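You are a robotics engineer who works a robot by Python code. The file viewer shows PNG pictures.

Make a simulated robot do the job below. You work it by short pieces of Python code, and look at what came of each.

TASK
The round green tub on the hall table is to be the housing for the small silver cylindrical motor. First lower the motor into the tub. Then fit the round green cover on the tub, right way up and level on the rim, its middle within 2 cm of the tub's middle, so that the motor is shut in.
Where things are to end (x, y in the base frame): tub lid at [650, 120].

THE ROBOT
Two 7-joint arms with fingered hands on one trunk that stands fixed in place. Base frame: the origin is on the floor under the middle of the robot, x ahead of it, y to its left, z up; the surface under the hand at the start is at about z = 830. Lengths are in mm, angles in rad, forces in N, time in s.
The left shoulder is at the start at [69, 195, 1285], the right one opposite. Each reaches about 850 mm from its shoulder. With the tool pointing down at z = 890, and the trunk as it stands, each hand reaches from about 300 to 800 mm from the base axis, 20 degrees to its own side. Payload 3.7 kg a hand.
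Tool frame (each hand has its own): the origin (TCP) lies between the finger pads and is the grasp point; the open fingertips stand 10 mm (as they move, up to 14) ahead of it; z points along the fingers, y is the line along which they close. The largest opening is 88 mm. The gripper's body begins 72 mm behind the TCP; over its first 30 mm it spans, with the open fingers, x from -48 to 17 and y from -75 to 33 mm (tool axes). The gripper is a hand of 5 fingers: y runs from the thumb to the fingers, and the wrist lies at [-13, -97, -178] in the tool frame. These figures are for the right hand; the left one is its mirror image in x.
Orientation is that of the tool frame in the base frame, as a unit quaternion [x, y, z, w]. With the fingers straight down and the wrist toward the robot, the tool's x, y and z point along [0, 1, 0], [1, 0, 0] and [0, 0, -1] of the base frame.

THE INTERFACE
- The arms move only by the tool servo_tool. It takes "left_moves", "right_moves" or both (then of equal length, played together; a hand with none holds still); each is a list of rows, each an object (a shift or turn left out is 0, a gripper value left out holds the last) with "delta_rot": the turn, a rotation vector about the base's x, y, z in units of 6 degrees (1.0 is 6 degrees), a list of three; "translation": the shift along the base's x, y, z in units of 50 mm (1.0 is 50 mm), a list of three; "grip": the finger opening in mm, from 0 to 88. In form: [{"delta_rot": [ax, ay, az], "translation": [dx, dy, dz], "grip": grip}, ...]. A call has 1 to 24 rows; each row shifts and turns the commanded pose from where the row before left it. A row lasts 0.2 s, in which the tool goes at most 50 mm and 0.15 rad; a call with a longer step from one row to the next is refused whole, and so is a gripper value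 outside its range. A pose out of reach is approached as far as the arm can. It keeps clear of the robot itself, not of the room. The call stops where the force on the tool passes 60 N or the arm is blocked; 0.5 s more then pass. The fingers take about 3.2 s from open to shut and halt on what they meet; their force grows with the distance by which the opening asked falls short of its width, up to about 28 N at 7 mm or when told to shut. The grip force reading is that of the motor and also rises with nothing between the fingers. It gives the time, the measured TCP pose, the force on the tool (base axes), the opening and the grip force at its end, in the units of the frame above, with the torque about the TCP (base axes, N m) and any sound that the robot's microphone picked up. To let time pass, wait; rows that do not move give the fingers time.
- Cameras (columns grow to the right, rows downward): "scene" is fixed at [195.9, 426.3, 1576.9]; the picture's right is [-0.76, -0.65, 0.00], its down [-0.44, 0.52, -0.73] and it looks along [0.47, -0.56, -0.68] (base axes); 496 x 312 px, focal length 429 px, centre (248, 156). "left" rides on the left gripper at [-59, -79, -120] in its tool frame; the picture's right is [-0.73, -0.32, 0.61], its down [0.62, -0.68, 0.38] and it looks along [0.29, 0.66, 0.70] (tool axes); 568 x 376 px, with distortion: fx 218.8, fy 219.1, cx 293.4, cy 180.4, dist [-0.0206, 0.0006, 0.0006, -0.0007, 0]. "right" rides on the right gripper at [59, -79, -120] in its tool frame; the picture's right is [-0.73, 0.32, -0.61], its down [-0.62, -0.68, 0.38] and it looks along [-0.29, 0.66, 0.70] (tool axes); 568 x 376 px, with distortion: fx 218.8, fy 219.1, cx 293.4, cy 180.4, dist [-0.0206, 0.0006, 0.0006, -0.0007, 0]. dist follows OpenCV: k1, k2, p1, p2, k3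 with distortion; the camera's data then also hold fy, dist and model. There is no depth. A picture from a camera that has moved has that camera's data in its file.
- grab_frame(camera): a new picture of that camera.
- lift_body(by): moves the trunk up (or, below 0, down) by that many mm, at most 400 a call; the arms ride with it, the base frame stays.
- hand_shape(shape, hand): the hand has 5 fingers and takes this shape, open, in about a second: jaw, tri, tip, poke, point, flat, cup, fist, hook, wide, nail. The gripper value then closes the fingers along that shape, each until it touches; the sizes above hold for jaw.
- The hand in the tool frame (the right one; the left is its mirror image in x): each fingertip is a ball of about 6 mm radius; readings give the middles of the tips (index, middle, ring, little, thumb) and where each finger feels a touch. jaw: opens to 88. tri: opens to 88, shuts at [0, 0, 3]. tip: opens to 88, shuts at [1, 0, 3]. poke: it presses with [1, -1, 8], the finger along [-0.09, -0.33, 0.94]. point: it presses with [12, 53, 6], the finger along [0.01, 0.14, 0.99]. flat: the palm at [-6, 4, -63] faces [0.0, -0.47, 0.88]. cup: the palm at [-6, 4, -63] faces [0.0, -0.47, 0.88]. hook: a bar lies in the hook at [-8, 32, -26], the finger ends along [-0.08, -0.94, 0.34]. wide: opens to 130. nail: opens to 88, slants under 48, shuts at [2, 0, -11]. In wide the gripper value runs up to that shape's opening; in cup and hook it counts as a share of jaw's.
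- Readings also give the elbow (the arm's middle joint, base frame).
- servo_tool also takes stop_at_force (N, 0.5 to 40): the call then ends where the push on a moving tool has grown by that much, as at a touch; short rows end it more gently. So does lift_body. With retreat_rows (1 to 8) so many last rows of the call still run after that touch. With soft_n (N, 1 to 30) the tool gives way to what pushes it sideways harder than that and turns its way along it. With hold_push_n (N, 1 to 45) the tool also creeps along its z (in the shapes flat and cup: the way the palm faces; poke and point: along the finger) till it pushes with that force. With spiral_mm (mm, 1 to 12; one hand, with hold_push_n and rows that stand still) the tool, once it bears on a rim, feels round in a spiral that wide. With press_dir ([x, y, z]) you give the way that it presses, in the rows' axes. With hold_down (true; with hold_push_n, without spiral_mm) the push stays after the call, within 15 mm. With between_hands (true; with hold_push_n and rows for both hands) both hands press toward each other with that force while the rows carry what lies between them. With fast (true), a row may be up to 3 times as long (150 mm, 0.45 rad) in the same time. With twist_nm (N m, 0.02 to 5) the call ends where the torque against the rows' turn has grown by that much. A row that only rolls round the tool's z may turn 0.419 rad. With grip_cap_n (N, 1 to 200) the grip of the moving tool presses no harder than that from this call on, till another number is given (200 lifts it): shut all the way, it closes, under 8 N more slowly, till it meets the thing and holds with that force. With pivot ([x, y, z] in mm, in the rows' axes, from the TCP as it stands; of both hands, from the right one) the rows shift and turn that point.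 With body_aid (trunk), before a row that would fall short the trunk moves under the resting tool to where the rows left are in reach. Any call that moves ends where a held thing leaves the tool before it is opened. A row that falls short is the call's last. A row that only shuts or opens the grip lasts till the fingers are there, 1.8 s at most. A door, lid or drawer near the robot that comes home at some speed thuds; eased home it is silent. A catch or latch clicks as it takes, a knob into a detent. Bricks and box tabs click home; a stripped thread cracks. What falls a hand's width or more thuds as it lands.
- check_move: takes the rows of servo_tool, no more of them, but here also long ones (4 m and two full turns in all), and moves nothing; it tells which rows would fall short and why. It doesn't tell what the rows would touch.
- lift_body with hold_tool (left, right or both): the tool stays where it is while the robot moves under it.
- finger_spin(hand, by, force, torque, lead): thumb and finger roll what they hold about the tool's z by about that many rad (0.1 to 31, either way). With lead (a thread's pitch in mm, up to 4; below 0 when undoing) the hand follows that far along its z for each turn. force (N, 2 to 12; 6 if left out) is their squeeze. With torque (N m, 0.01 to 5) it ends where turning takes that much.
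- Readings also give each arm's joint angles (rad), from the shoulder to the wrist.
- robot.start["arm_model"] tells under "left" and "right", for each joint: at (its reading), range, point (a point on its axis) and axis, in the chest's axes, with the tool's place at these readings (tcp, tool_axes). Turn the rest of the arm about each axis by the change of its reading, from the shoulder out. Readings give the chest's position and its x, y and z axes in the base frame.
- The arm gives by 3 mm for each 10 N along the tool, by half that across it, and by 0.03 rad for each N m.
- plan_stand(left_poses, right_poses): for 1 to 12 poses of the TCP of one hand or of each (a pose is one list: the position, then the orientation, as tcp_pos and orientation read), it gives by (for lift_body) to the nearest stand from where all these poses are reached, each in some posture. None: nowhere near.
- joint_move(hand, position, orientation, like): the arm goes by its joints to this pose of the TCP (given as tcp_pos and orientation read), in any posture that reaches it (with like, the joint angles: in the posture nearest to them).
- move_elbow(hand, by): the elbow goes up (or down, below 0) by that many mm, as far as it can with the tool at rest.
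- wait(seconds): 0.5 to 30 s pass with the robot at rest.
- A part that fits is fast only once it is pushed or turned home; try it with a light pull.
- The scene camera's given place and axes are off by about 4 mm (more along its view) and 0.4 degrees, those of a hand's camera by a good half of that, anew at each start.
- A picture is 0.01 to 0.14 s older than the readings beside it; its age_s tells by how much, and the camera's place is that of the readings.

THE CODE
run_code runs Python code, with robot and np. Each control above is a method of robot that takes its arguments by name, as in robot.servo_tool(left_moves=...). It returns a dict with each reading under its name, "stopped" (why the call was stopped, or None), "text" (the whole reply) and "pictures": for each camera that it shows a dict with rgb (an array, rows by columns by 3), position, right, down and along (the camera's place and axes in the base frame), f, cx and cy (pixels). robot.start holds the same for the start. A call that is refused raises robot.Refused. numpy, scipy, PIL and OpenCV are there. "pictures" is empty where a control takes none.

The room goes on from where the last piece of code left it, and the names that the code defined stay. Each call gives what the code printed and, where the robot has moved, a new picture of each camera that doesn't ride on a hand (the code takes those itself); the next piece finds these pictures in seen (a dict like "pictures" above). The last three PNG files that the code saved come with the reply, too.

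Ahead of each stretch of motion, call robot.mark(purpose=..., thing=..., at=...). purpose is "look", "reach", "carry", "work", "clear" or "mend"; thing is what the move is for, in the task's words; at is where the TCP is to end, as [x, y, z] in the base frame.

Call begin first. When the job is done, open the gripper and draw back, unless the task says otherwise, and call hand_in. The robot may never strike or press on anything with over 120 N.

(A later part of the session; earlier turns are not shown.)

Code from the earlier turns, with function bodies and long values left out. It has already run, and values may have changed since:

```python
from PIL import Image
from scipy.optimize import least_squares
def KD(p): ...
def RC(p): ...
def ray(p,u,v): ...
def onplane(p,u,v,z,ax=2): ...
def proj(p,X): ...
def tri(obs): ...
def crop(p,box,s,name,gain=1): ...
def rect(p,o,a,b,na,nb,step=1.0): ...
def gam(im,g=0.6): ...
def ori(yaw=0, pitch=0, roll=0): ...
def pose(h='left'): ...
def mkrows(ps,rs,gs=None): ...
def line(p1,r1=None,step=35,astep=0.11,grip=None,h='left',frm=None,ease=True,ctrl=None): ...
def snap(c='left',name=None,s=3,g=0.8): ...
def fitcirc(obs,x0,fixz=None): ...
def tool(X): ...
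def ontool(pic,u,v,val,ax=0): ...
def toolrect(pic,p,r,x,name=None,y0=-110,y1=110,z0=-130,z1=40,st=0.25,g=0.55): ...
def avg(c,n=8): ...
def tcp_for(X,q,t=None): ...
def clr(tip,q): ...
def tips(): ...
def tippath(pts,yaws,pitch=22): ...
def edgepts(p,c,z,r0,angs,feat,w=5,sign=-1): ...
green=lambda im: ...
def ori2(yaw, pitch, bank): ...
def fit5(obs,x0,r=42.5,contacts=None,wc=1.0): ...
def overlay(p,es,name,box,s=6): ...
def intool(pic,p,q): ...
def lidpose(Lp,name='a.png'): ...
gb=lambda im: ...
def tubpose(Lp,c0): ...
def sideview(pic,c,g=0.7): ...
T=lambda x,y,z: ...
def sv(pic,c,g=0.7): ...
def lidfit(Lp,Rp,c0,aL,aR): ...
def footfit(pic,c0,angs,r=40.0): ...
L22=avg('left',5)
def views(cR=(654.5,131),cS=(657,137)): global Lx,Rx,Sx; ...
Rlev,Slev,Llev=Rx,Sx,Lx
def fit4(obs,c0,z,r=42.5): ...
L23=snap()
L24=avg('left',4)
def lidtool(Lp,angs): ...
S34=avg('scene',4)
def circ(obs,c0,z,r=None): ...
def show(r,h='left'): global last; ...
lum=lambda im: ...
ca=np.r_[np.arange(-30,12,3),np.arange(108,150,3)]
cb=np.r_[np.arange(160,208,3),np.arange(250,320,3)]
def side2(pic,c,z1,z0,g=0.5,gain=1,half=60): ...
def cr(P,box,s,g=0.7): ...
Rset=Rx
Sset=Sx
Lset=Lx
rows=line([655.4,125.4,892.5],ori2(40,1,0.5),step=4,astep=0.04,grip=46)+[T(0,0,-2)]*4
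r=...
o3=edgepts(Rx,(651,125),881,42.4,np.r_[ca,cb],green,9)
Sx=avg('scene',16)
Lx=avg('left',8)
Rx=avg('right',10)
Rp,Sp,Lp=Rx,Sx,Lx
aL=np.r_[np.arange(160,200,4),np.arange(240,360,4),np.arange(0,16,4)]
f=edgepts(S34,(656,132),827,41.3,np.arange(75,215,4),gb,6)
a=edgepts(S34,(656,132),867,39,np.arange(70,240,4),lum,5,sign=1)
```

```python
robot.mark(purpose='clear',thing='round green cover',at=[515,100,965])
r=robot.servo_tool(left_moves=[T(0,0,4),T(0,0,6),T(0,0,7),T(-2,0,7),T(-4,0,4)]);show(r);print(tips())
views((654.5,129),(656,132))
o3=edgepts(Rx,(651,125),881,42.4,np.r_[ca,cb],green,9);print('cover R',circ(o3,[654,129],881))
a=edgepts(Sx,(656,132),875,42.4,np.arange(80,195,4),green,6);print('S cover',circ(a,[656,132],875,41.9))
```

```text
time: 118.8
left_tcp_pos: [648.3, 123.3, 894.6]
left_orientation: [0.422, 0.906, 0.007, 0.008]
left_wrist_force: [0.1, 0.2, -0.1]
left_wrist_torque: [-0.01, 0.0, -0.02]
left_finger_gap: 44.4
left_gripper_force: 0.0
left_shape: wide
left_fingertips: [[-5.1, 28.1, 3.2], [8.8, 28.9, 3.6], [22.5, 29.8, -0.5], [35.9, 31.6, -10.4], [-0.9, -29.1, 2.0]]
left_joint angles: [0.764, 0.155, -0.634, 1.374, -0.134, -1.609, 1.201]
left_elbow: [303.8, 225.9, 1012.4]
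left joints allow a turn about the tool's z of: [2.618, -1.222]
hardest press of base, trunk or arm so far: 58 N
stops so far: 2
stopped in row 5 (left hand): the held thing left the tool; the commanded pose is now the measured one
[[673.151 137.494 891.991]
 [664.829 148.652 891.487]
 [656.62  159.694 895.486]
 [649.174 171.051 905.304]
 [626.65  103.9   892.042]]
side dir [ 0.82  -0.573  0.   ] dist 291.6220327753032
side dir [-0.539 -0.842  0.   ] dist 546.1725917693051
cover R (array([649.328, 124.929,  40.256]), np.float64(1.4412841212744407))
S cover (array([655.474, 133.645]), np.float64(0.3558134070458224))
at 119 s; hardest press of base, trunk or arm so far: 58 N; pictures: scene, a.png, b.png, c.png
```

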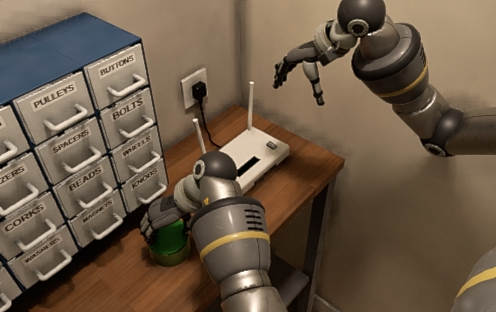

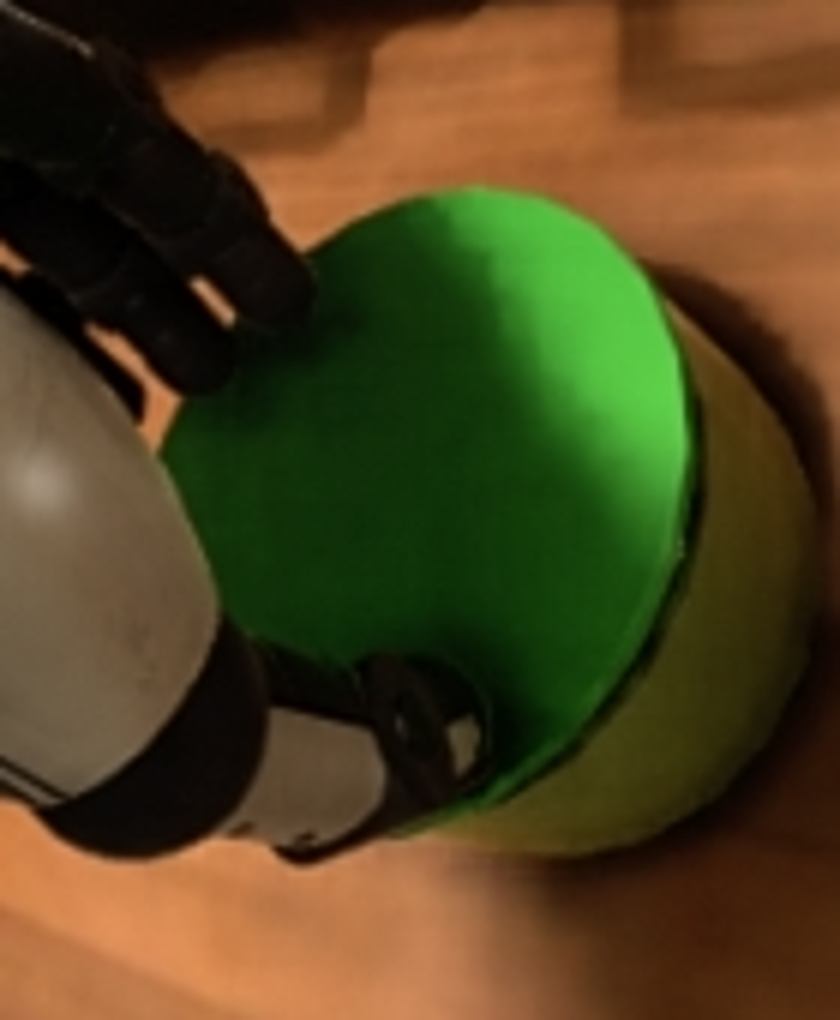

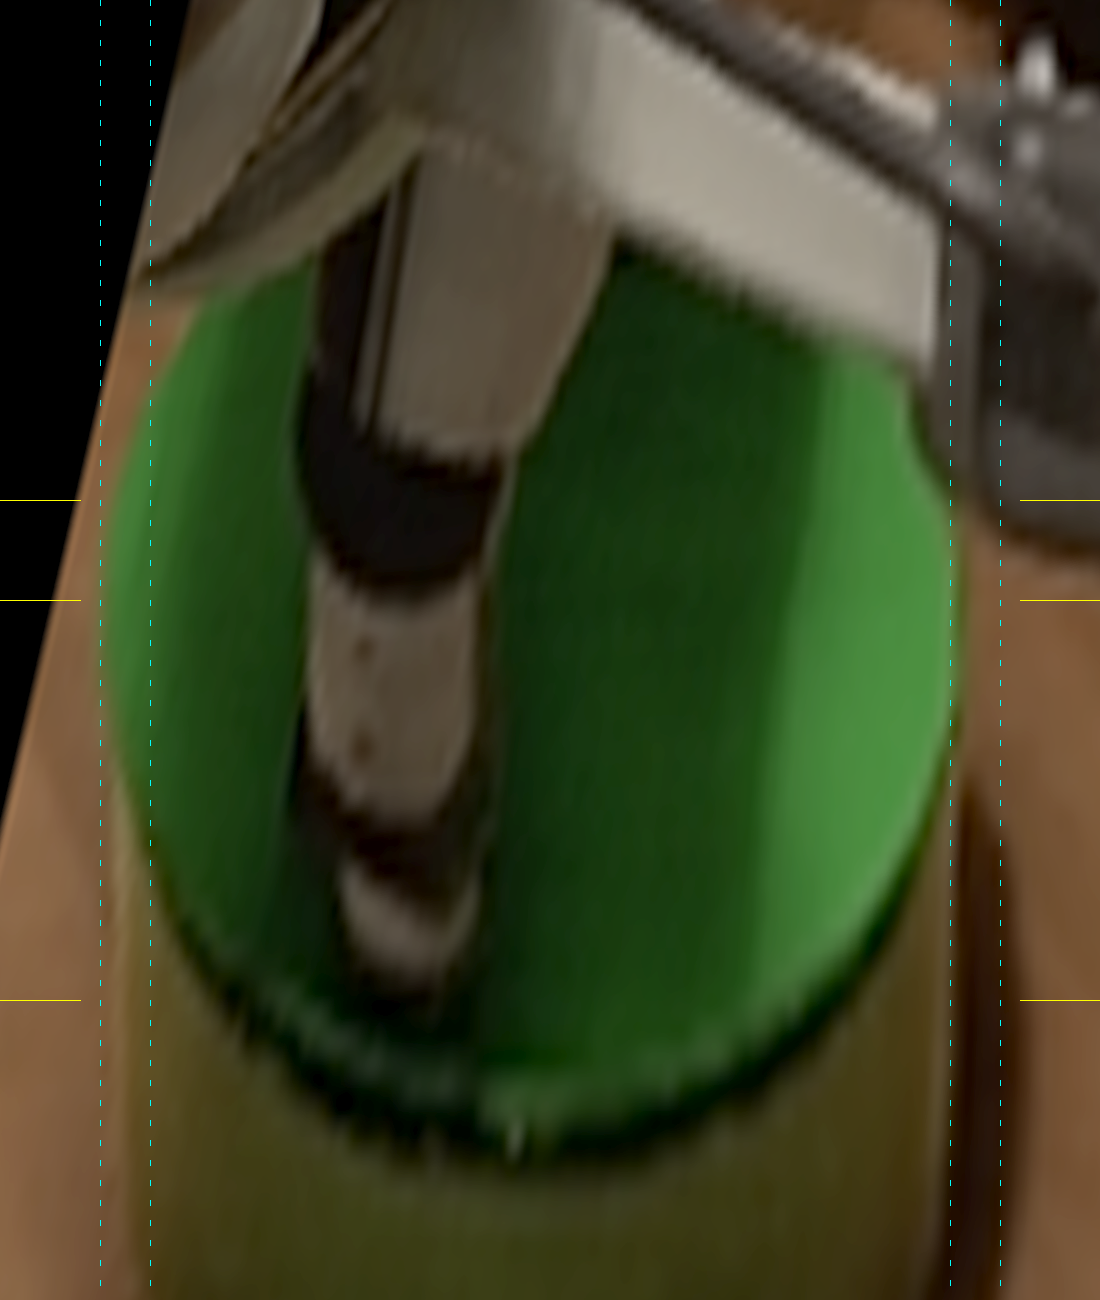

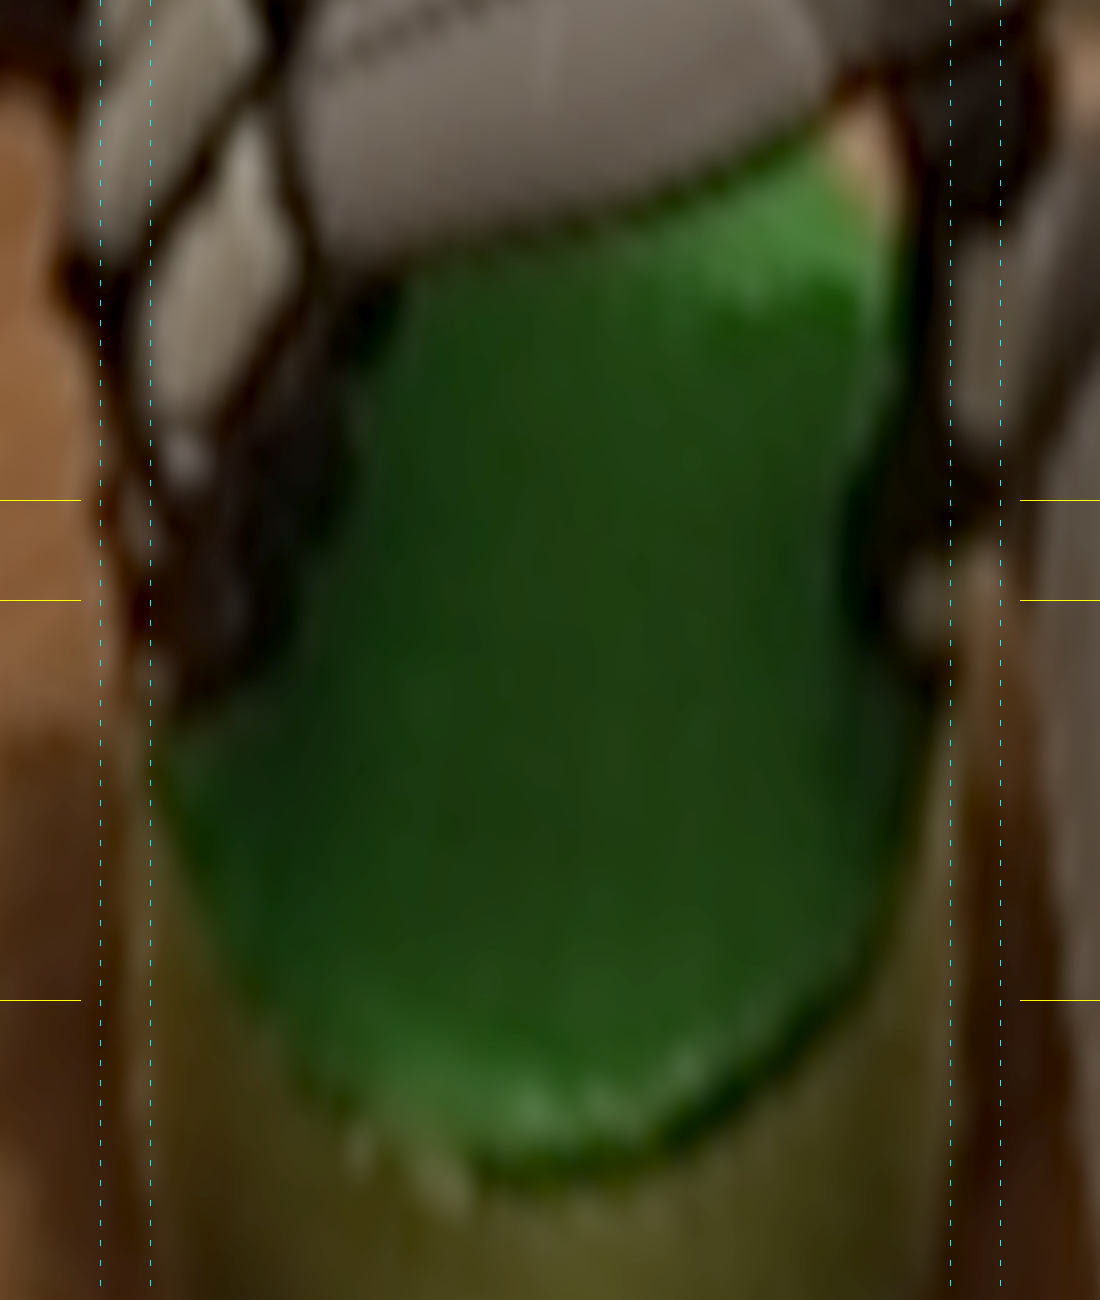

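```python
Sx=avg('scene',16);Lx=avg('left',8);Rx=avg('right',10)
Rt,St,Lt=Rx,Sx,Lx
a=edgepts(Lt,(654,126),879,42.4,np.r_[np.arange(-50,48,4),np.arange(98,112,3)],green,7)
b=edgepts(Lt,(654,126),879,42.4,np.r_[np.arange(200,310,4)],green,7)
x,e=fit5(a+b,[654,126,880,0,0]);print(x,e,'foot',footfit(Lt,(655,126),np.arange(225,315,4))[:2])
overlay(Lt,a+b,'a.png',(260,150,400,300),7)
A=[cr(P,(140,210,200,272),10) for P in (Sset,Sp,St)]
B=[cr(P,(0,45,100,135),6) for P in (Rset,Rp,Rt)]
Image.fromarray(np.vstack([np.hstack(A),np.hstack(B)])).save('b.png')
```

```text
[654.366 126.999 874.691  -0.012  -0.025] 1.5224822563022773 foot (array([654.302, 124.059]), np.float64(0.32432418275631925))
at 119 s; hardest press of base, trunk or arm so far: 58 N; pictures: a.png, b.png
```

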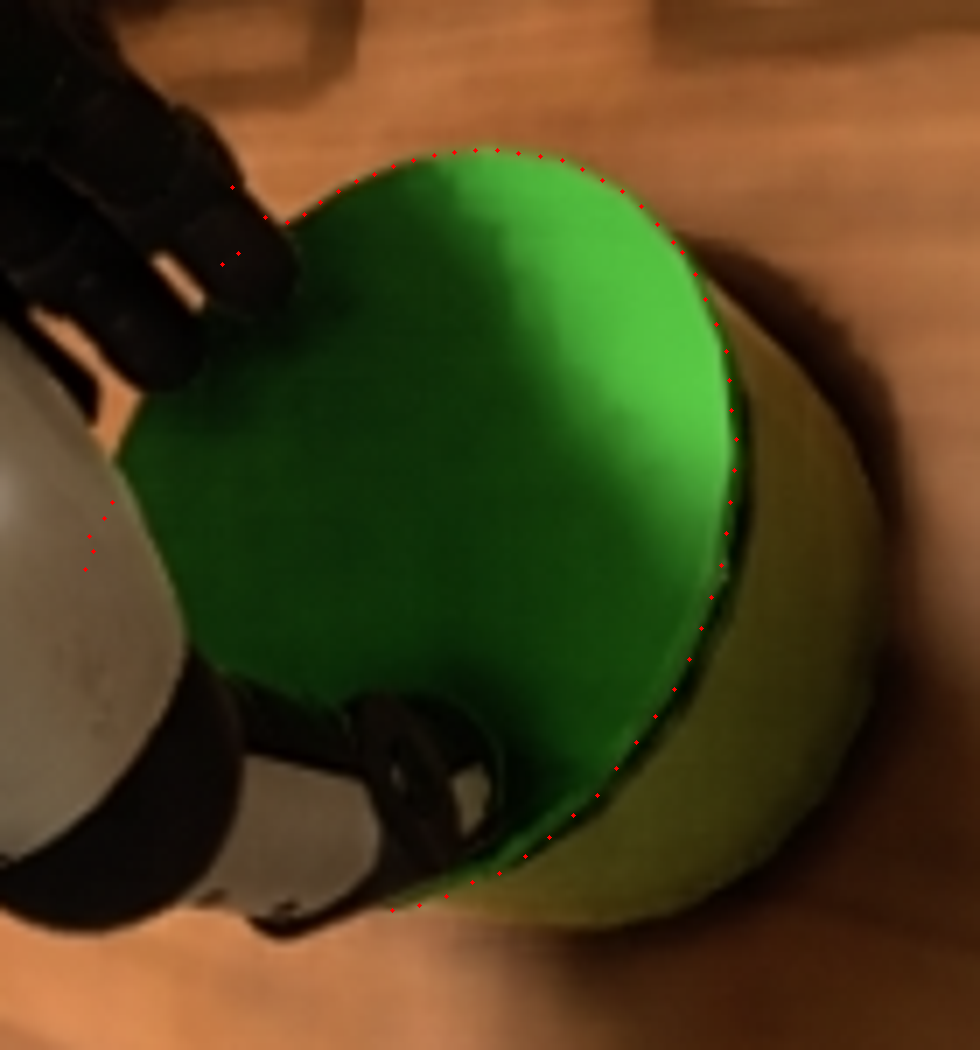

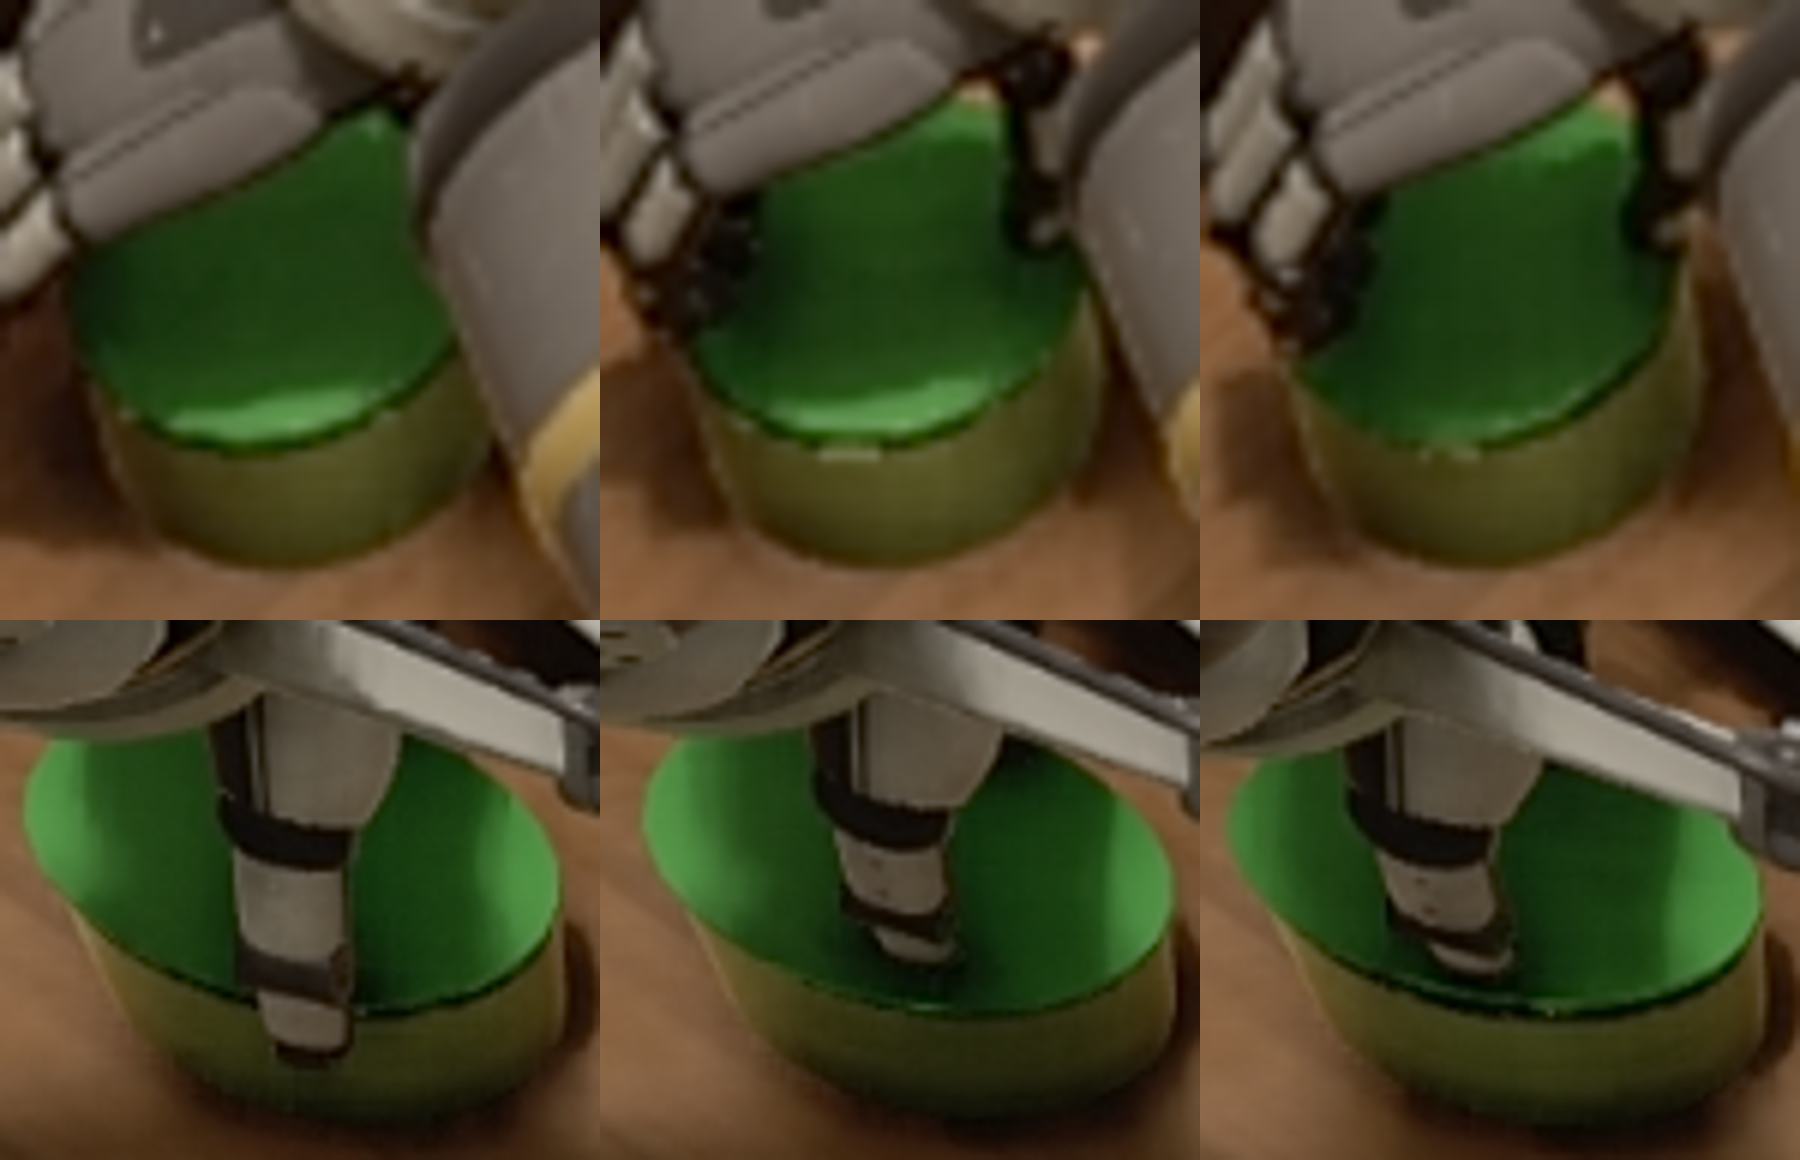

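```python
a=edgepts(Lt,(654,126),879,42.4,np.r_[np.arange(-40,30,3),np.arange(70,86,2)],green,6)
b=edgepts(Lt,(654,126),879,42.4,np.r_[np.arange(215,316,3)],lum,4)
for sel in (a+b,):
    x,e=fit5(sel,[654,126,880,0,0]);print(x,e)
b2=edgepts(Lt,(654,126),879,42.4,np.r_[np.arange(205,316,3)],green,5)
x,e=fit5(a+b2,[654,126,880,0,0]);print(x,e)
overlay(Lt,a+b,'a.png',(260,150,400,300),7)
# same estimator on the level state
a=edgepts(Lset,(654,126),879,42.4,np.r_[np.arange(-40,25,3),np.arange(165,200,3)],green,6)
b2=edgepts(Lset,(654,126),879,42.4,np.r_[np.arange(205,316,3)],green,5)
x,e=fit5(a+b2,[654,126,880,0,0]);print('level state',x,e,footfit(Lset,(655,126),np.arange(225,315,4))[:2])
overlay(Lset,a+b2,'b.png',(260,150,400,300),7)
# first fitting, leaning state
a=edgepts(L22,(657,137),879,42.4,np.r_[np.arange(-100,60,3)],green,9)
x,e=fit5(a,[654,126,880,0,0]);print('L22',x,e,footfit(L22,(657,137),np.arange(245,315,4))[:2])
overlay(L22,a,'c.png',(250,130,400,280),7)
```

```text
[655.497 128.251 873.41   -0.06    0.026] 1.742049892756257
[653.568 125.805 877.862  -0.074  -0.009] 1.6657825187054507
level state [653.118 125.519 880.794   0.026  -0.051] 1.261967125018638 (array([654.081, 125.304]), np.float64(0.1973682034869126))
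L22 [ 598.835   35.52  1009.878   -0.31    -0.63 ] 5.317214951750687e-14 (array([657.729, 130.354]), np.float64(0.7867777485821349))
at 119 s; hardest press of base, trunk or arm so far: 58 N; pictures: a.png, b.png, c.png
```

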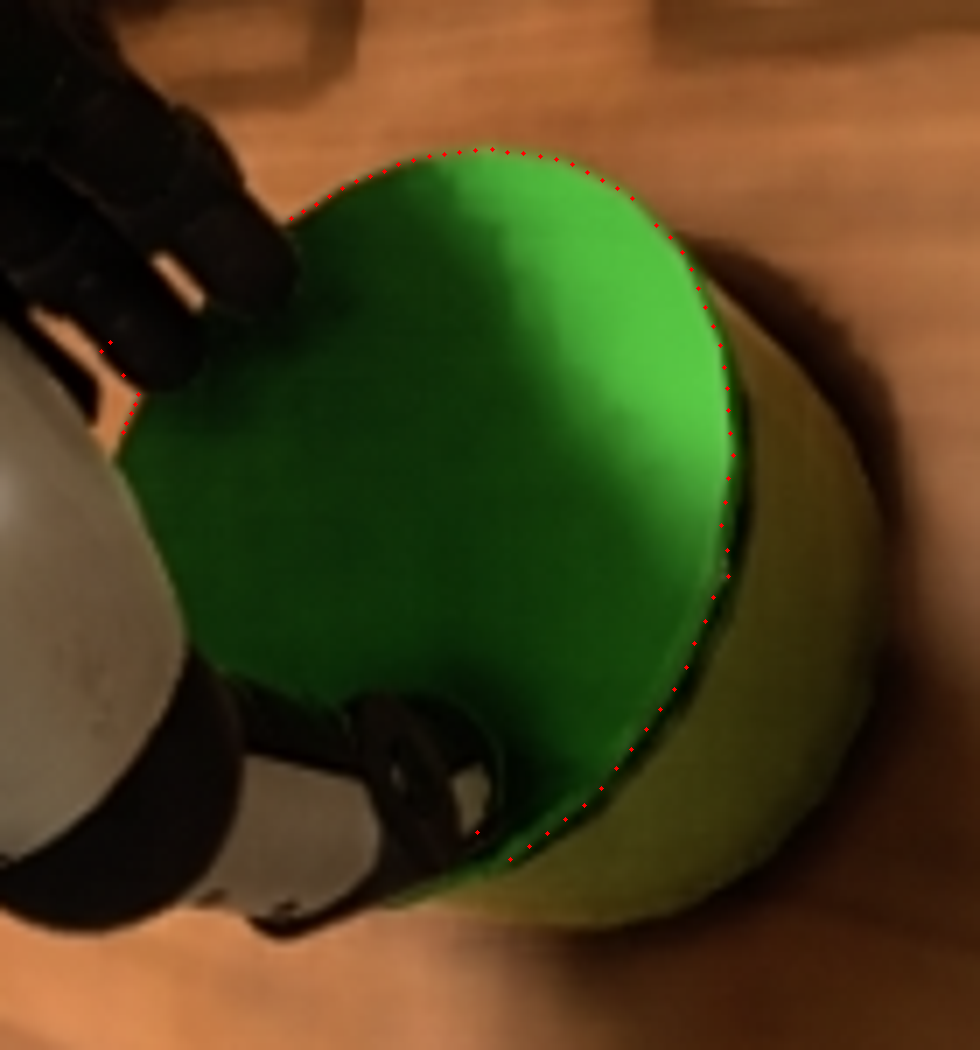

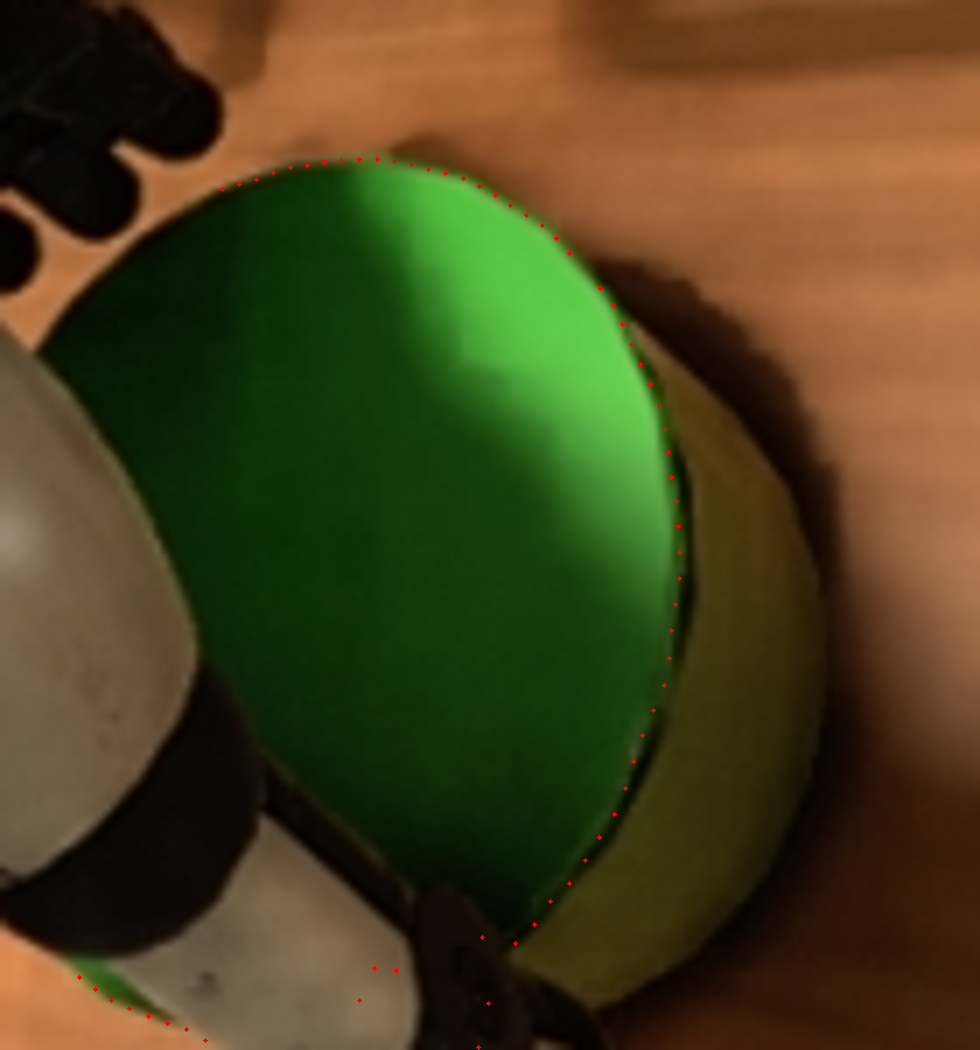

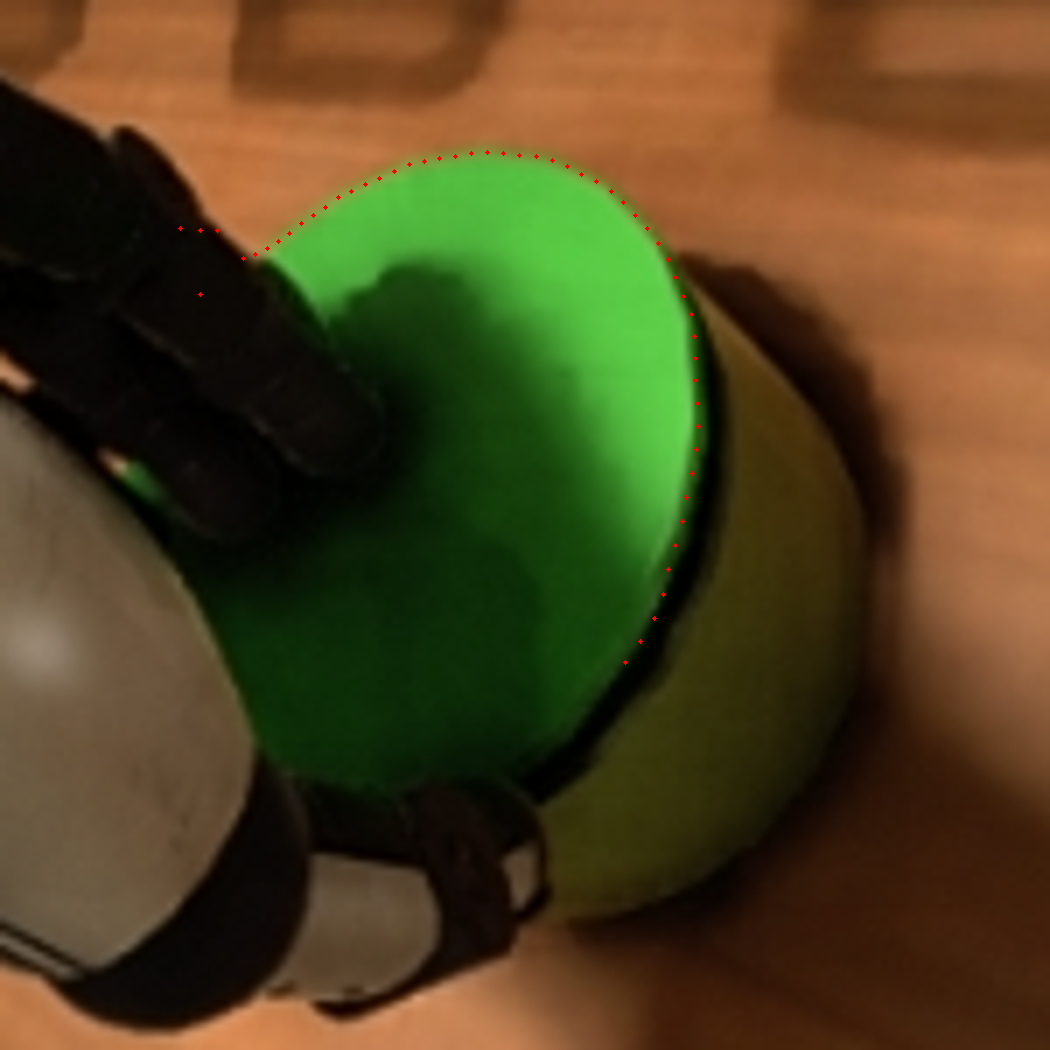

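```python
def res5(x,obs,r=42.5):
    n=np.array([-x[3],-x[4],1]);n/=np.linalg.norm(n);c=np.array(x[:3]);res=[]
    for p,u,v in obs:
        d=ray(p,u,v);o=np.array(p['position']);X=o+d*((c-o)@n)/(d@n);res.append(np.linalg.norm(X-c)-r)
    return np.array(res)
def rfit(obs,x0,r=42.5):
    lo=np.array(x0)-[15,15,15,.3,.3];hi=np.array(x0)+[15,15,15,.3,.3]
    s=least_squares(res5,x0,args=(obs,r),loss='cauchy',f_scale=0.3,x_scale=[1,1,1,.02,.02],bounds=(lo,hi))
    keep=[o for o,e in zip(obs,s.fun) if abs(e)<0.7]
    s=least_squares(res5,s.x,args=(keep,r),x_scale=[1,1,1,.02,.02],bounds=(lo,hi))
    cov=np.linalg.inv(s.jac.T@s.jac)*0.2**2
    return s.x.round(3),np.sqrt(np.mean(s.fun**2)).round(2),np.sqrt(np.diag(cov)).round(3),len(keep)
print('now  ',rfit(edgepts(Lt,(654,126),879,42.4,np.r_[np.arange(-155,30,3),np.arange(78,86,1)],green,5),[654,126,879,0,0]))
print('level',rfit(edgepts(Lset,(654,126),879,42.4,np.r_[np.arange(-120,72,3),np.arange(165,184,3)],green,5),[654,126,879,0,0]))
print('press',rfit(edgepts(Lp,(654,126),879,42.4,np.r_[np.arange(-200,14,3)],green,5),[654,126,879,0,0]))
print('L22',rfit(edgepts(L22,(657,134),879,42.4,np.r_[np.arange(-120,48,3),np.arange(82,90,1)],green,8),[657,134,879,0,0]))
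for nm,P in (('L23',L23),('L24',L24),('Llev',Llev)):
    print(nm,rfit(edgepts(P,(655,132),879,42.4,np.r_[np.arange(-110,75,3)] if nm!='Llev' else np.arange(-180,30,3),green,8),[655,132,879,0,0]),footfit(P,(655,131),np.arange(255,325,4))[:2])
```

```text
now   (array([652.536, 123.957, 880.536,  -0.08 ,  -0.072]), np.float64(0.18), array([0.129, 0.182, 0.346, 0.003, 0.003]), 70)
level (array([653.733, 126.621, 879.772,   0.014,  -0.005]), np.float64(0.17), array([0.065, 0.079, 0.133, 0.004, 0.003]), 70)
press (array([652.552, 125.095, 877.499,   0.006,   0.009]), np.float64(0.15), array([0.04 , 0.083, 0.124, 0.003, 0.005]), 71)
L22 (array([655.494, 126.547, 885.6  ,  -0.041,  -0.117]), np.float64(0.19), array([0.378, 0.635, 0.902, 0.003, 0.005]), 54)
L23 (array([658.856, 129.554, 879.358,  -0.025,  -0.116]), np.float64(0.18), array([0.235, 0.378, 0.917, 0.005, 0.007]), 61) (array([651.09, 128.33]), np.float64(2.815925616147281))
L24 (array([658.634, 130.16 , 877.765,  -0.021,  -0.102]), np.float64(0.19), array([0.229, 0.362, 0.808, 0.005, 0.007]), 62) (array([650.394, 127.422]), np.float64(2.8663108559486177))
Llev (array([659.494, 130.571, 877.271,   0.02 ,  -0.016]), np.float64(0.18), array([0.038, 0.089, 0.167, 0.004, 0.005]), 67) (array([659.656, 128.582]), np.float64(0.8750621277527479))
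at 119 s; hardest press of base, trunk or arm so far: 58 N; pictures: none, as the robot has not moved
```

```python
robot.mark(purpose='mend',thing='round green cover',at=[651.5,126,888.5])
r=robot.servo_tool(left_moves=[T(0.5,0.4,-1.6),T(0.8,0.7,-1.5),T(0.8,0.7,-1.4),T(0.8,0.7,-1.2),T(0.4,0.4,-0.8),{},{}],stop_at_force=10);show(r);print(tips())
views((654.5,129),(656,132))
def cov(P,angs=np.r_[np.arange(-175,30,3)]):
    print('cover',rfit(edgepts(P,(654,126),879,42.4,angs,green,6),[654,126,879,0,0]),'foot',footfit(P,(655,126),np.arange(225,315,4))[:2])
cov(Lx)
a=edgepts(Sx,(656,132),875,42.4,np.arange(80,195,4),green,6);print('S cover',circ(a,[656,132],875,41.9))
```

```text
time: 120.5
left_tcp_pos: [651.1, 126.7, 890.2]
left_orientation: [0.422, 0.907, 0.006, 0.008]
left_wrist_force: [-0.3, -0.4, 1.8]
left_mean force: [-0.14, -0.18, 2.08]
left_wrist_torque: [-0.03, 0.03, 0.01]
left_finger_gap: 45.1
left_gripper_force: 0.1
left_shape: wide
left_fingertips: [[-5.1, 28.1, 3.2], [8.8, 28.9, 3.6], [22.5, 29.8, -0.5], [35.9, 31.6, -10.4], [0.1, -30.5, 1.8]]
left_touch: [-, -, -, -, [-2.1, -32.5, 10.4]]
left_joint angles: [0.768, 0.154, -0.63, 1.346, -0.133, -1.587, 1.199]
left_elbow: [303.3, 225.5, 1013.8]
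left joints allow a turn about the tool's z of: [2.618, -1.222]
hardest press of base, trunk or arm so far: 58 N
stops so far: 2
[[675.937 140.91  887.544]
 [667.605 152.06  887.027]
 [659.391 163.103 891.013]
 [651.944 174.472 900.816]
 [627.745 107.14  887.862]]
side dir [ 0.819 -0.573  0.   ] dist 291.7366792160355
side dir [-0.539 -0.842  0.   ] dist 546.1725917693051
cover (array([651.584, 123.861, 878.868,   0.019,   0.001]), np.float64(0.14), array([0.058, 0.09 , 0.238, 0.005, 0.005]), 69) foot (array([653.096, 123.637]), np.float64(0.2302130938447185))
S cover (array([654.119, 131.875]), np.float64(0.31598174008056545))
at 120 s; hardest press of base, trunk or arm so far: 58 N; pictures: scene, a.png, b.png, c.png
```

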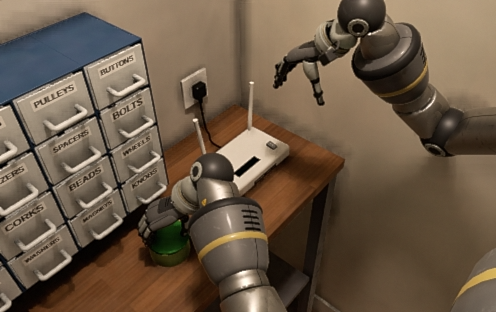

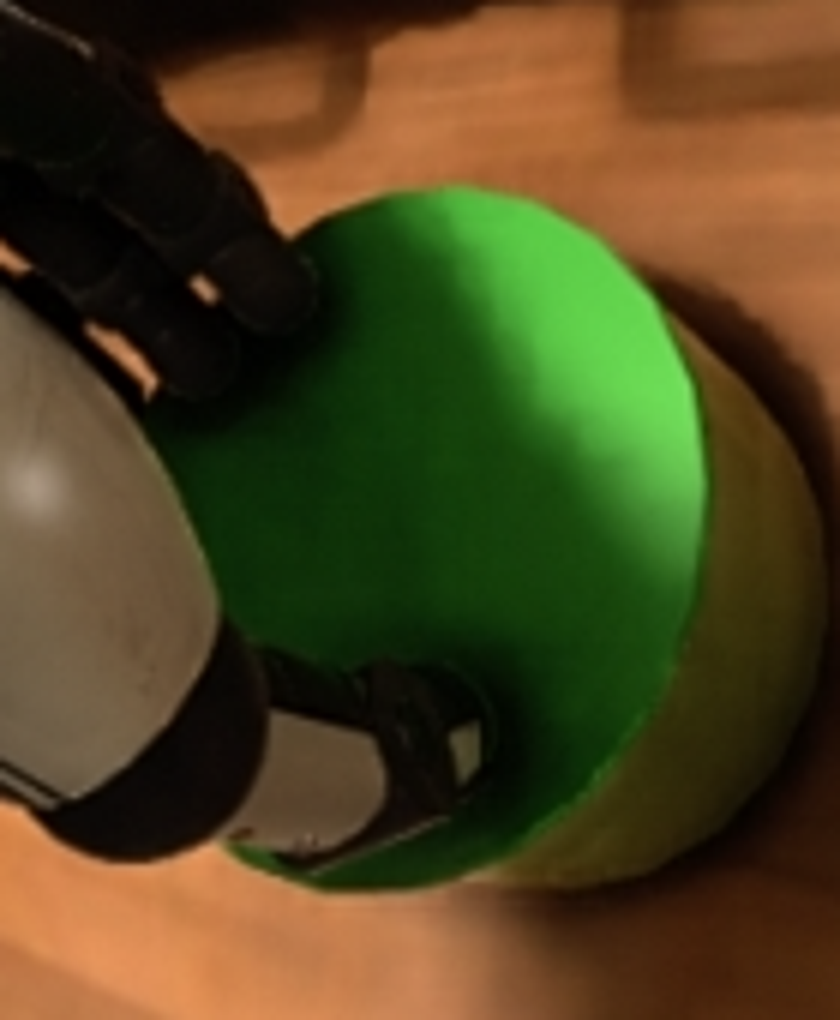

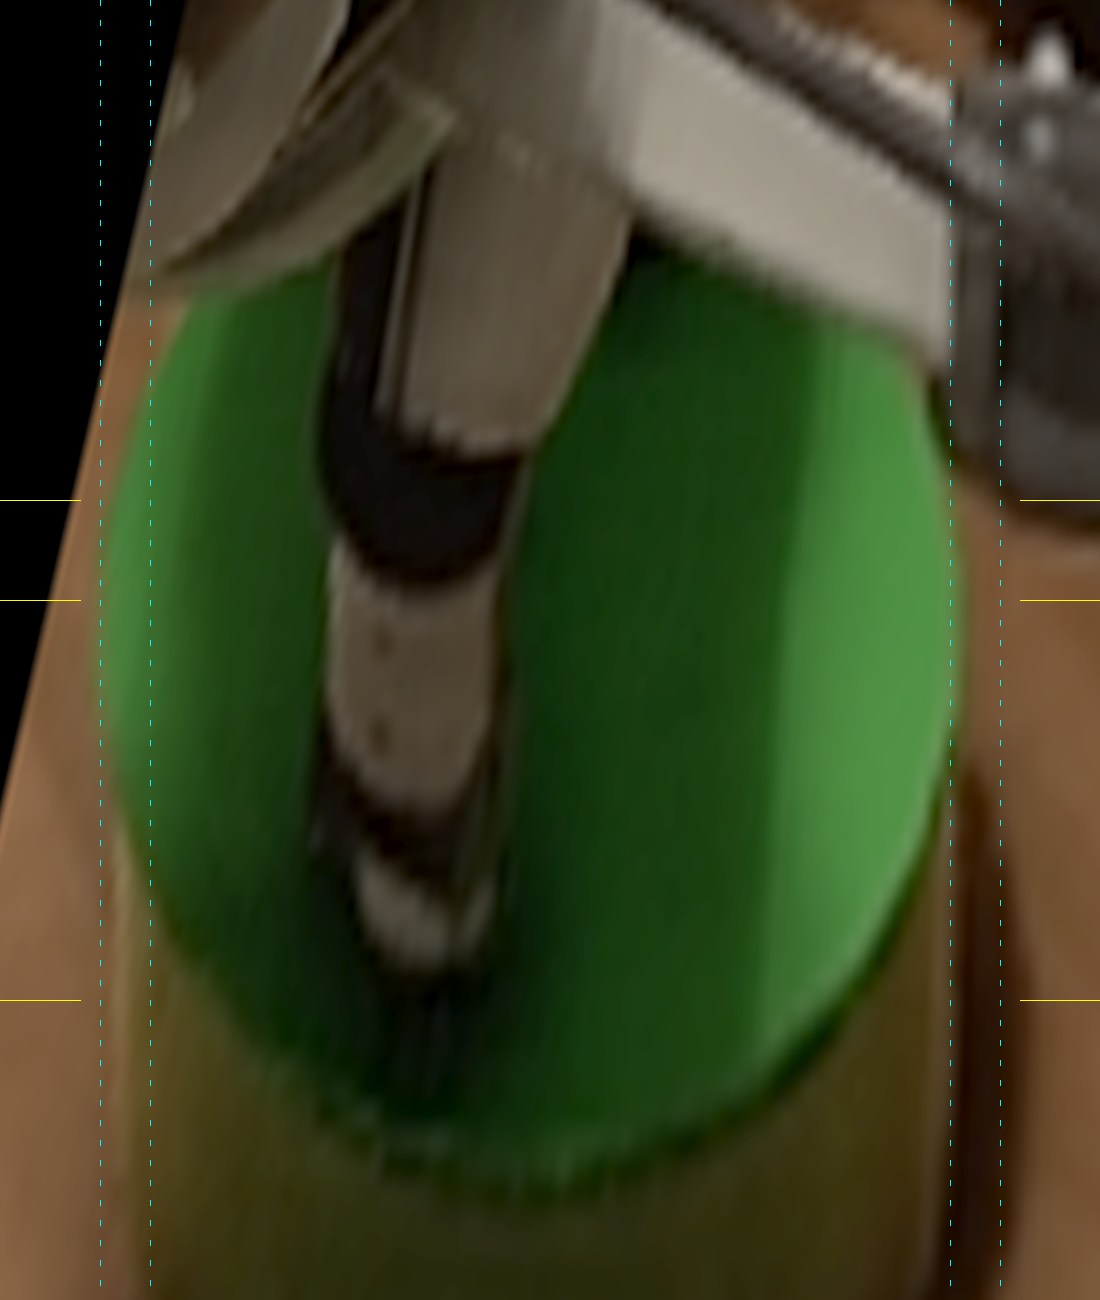

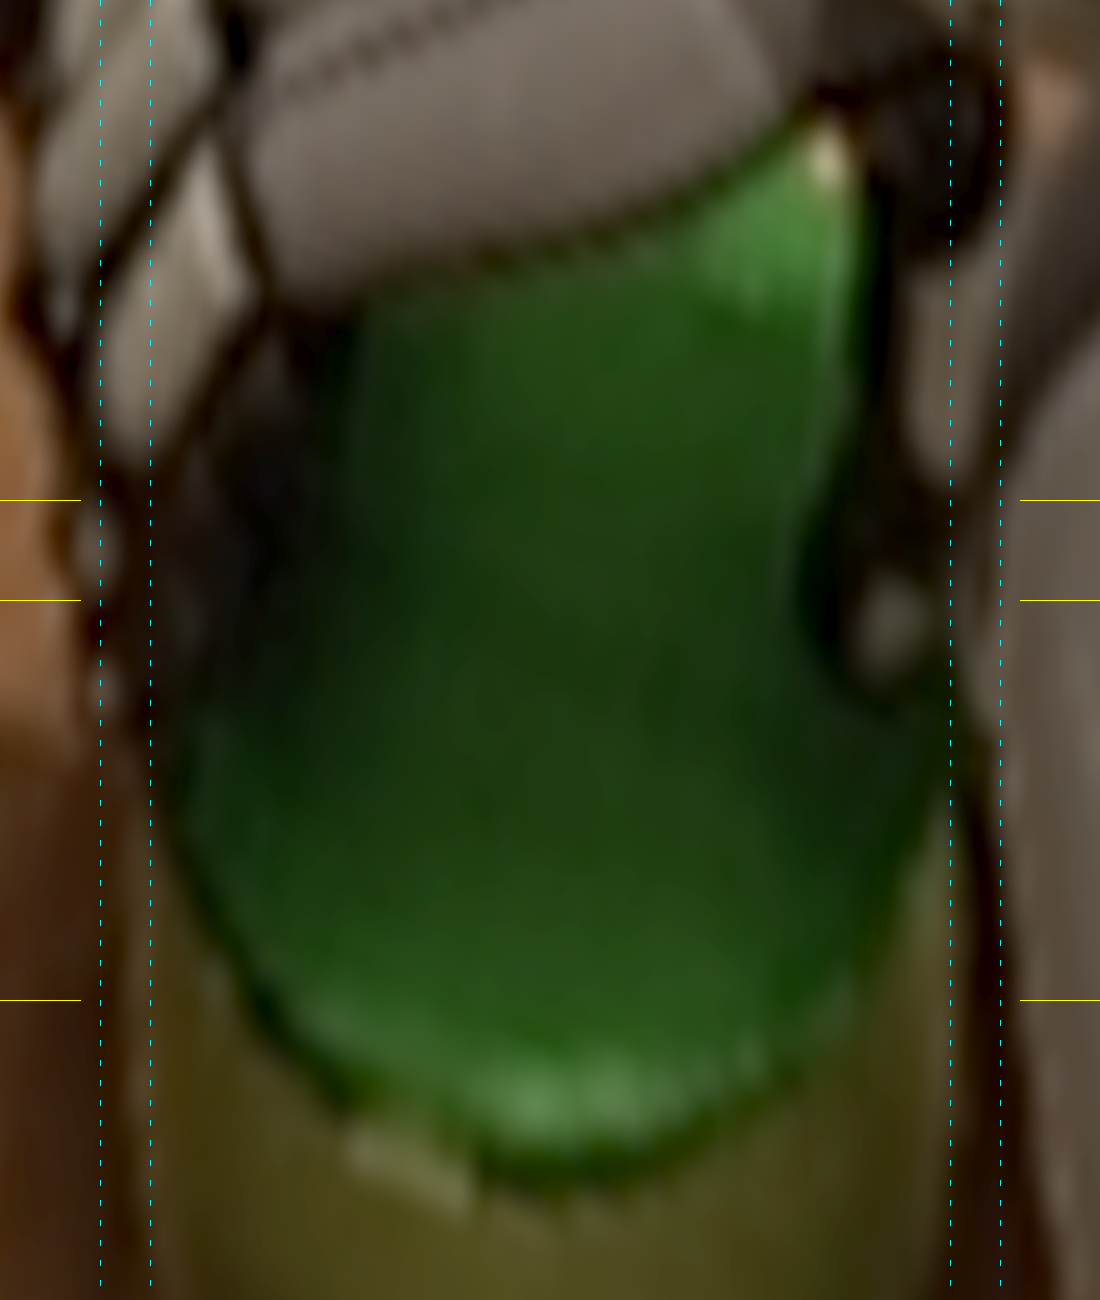

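```python
robot.mark(purpose='mend',thing='round green cover',at=[654,129.5,886])
ax=np.array([-0.643,0.766,0]);u=np.array([0.72,0.69,0])
def RT(th,t): return {'delta_rot':[float(v) for v in ax*th/np.radians(6)],'translation':[float(v) for v in np.array(t)/50]}
rows=[RT(0.02,[0,0,-0.5]),RT(0.02,[0.3,0.3,-0.5])]+[RT(0,u*0.6)]*7+[{},{}]
r=robot.servo_tool(left_moves=rows,hold_push_n=3,press_dir=[0,0,-1]);show(r);print(tips())
views((654.5,129),(656,132));cov(Lx)
def scov(P):
    a=edgepts(P,(656,132),875,42.4,np.arange(80,195,4),green,8);f=edgepts(P,(657,132),827,41.3,np.arange(100,200,4),gb,7)
    print('S cover',circ(a,[656,132],875,41.9),'foot',circ(f,[656,132],827,41.3))
for P in (Sset,Sp,St,Sx):scov(P)
```

```text
time: 123.0
left_tcp_pos: [654.0, 129.2, 888.6]
left_orientation: [0.423, 0.906, -0.011, 0.001]
left_wrist_force: [-0.6, -0.7, 3.1]
left_mean force: [-0.42, -0.11, 3.1]
left_wrist_torque: [0.0, 0.02, 0.0]
left_finger_gap: 44.7
left_gripper_force: 0.0
left_shape: wide
left_fingertips: [[-5.1, 28.1, 3.2], [8.6, 28.9, 4.5], [22.5, 29.8, -0.5], [35.9, 31.6, -10.4], [0.0, -29.2, 1.9]]
left_touch: [-, [8.5, 29.1, 11.3], -, -, [-2.9, -33.9, 10.4]]
left_joint angles: [0.782, 0.154, -0.607, 1.321, -0.098, -1.581, 1.176]
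left_elbow: [308.0, 228.2, 1019.2]
left joints allow a turn about the tool's z of: [2.443, -1.047]
hardest press of base, trunk or arm so far: 58 N
stops so far: 2
[[678.792 143.26  884.921]
 [670.599 154.248 883.454]
 [662.401 165.585 888.281]
 [655.251 177.218 897.995]
 [631.601 110.418 887.258]]
side dir [ 0.819 -0.574  0.   ] dist 291.87594967725585
side dir [-0.539 -0.842  0.   ] dist 546.1725917693051
cover (array([655.544, 125.857, 875.195,   0.004,  -0.026]), np.float64(0.15), array([0.049, 0.081, 0.223, 0.005, 0.005]), 68) foot (array([654.9  , 123.871]), np.float64(2.3156313213286026))
S cover (array([655.395, 133.229]), np.float64(0.40863958542860135)) foot (array([657.981, 129.472]), np.float64(0.7611031095007665))
S cover (array([654.732, 131.628]), np.float64(0.3701817888675751)) foot (array([658.048, 129.248]), np.float64(0.8897036726947449))
S cover (array([655.514, 133.55 ]), np.float64(0.37429886174247684)) foot (array([658.302, 129.361]), np.float64(1.1357857957416597))
S cover (array([655.543, 133.163]), np.float64(0.49596838157108675)) foot (array([658.024, 129.336]), np.float64(0.8107338124826304))
at 123 s; hardest press of base, trunk or arm so far: 58 N; pictures: scene, a.png, b.png, c.png
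```

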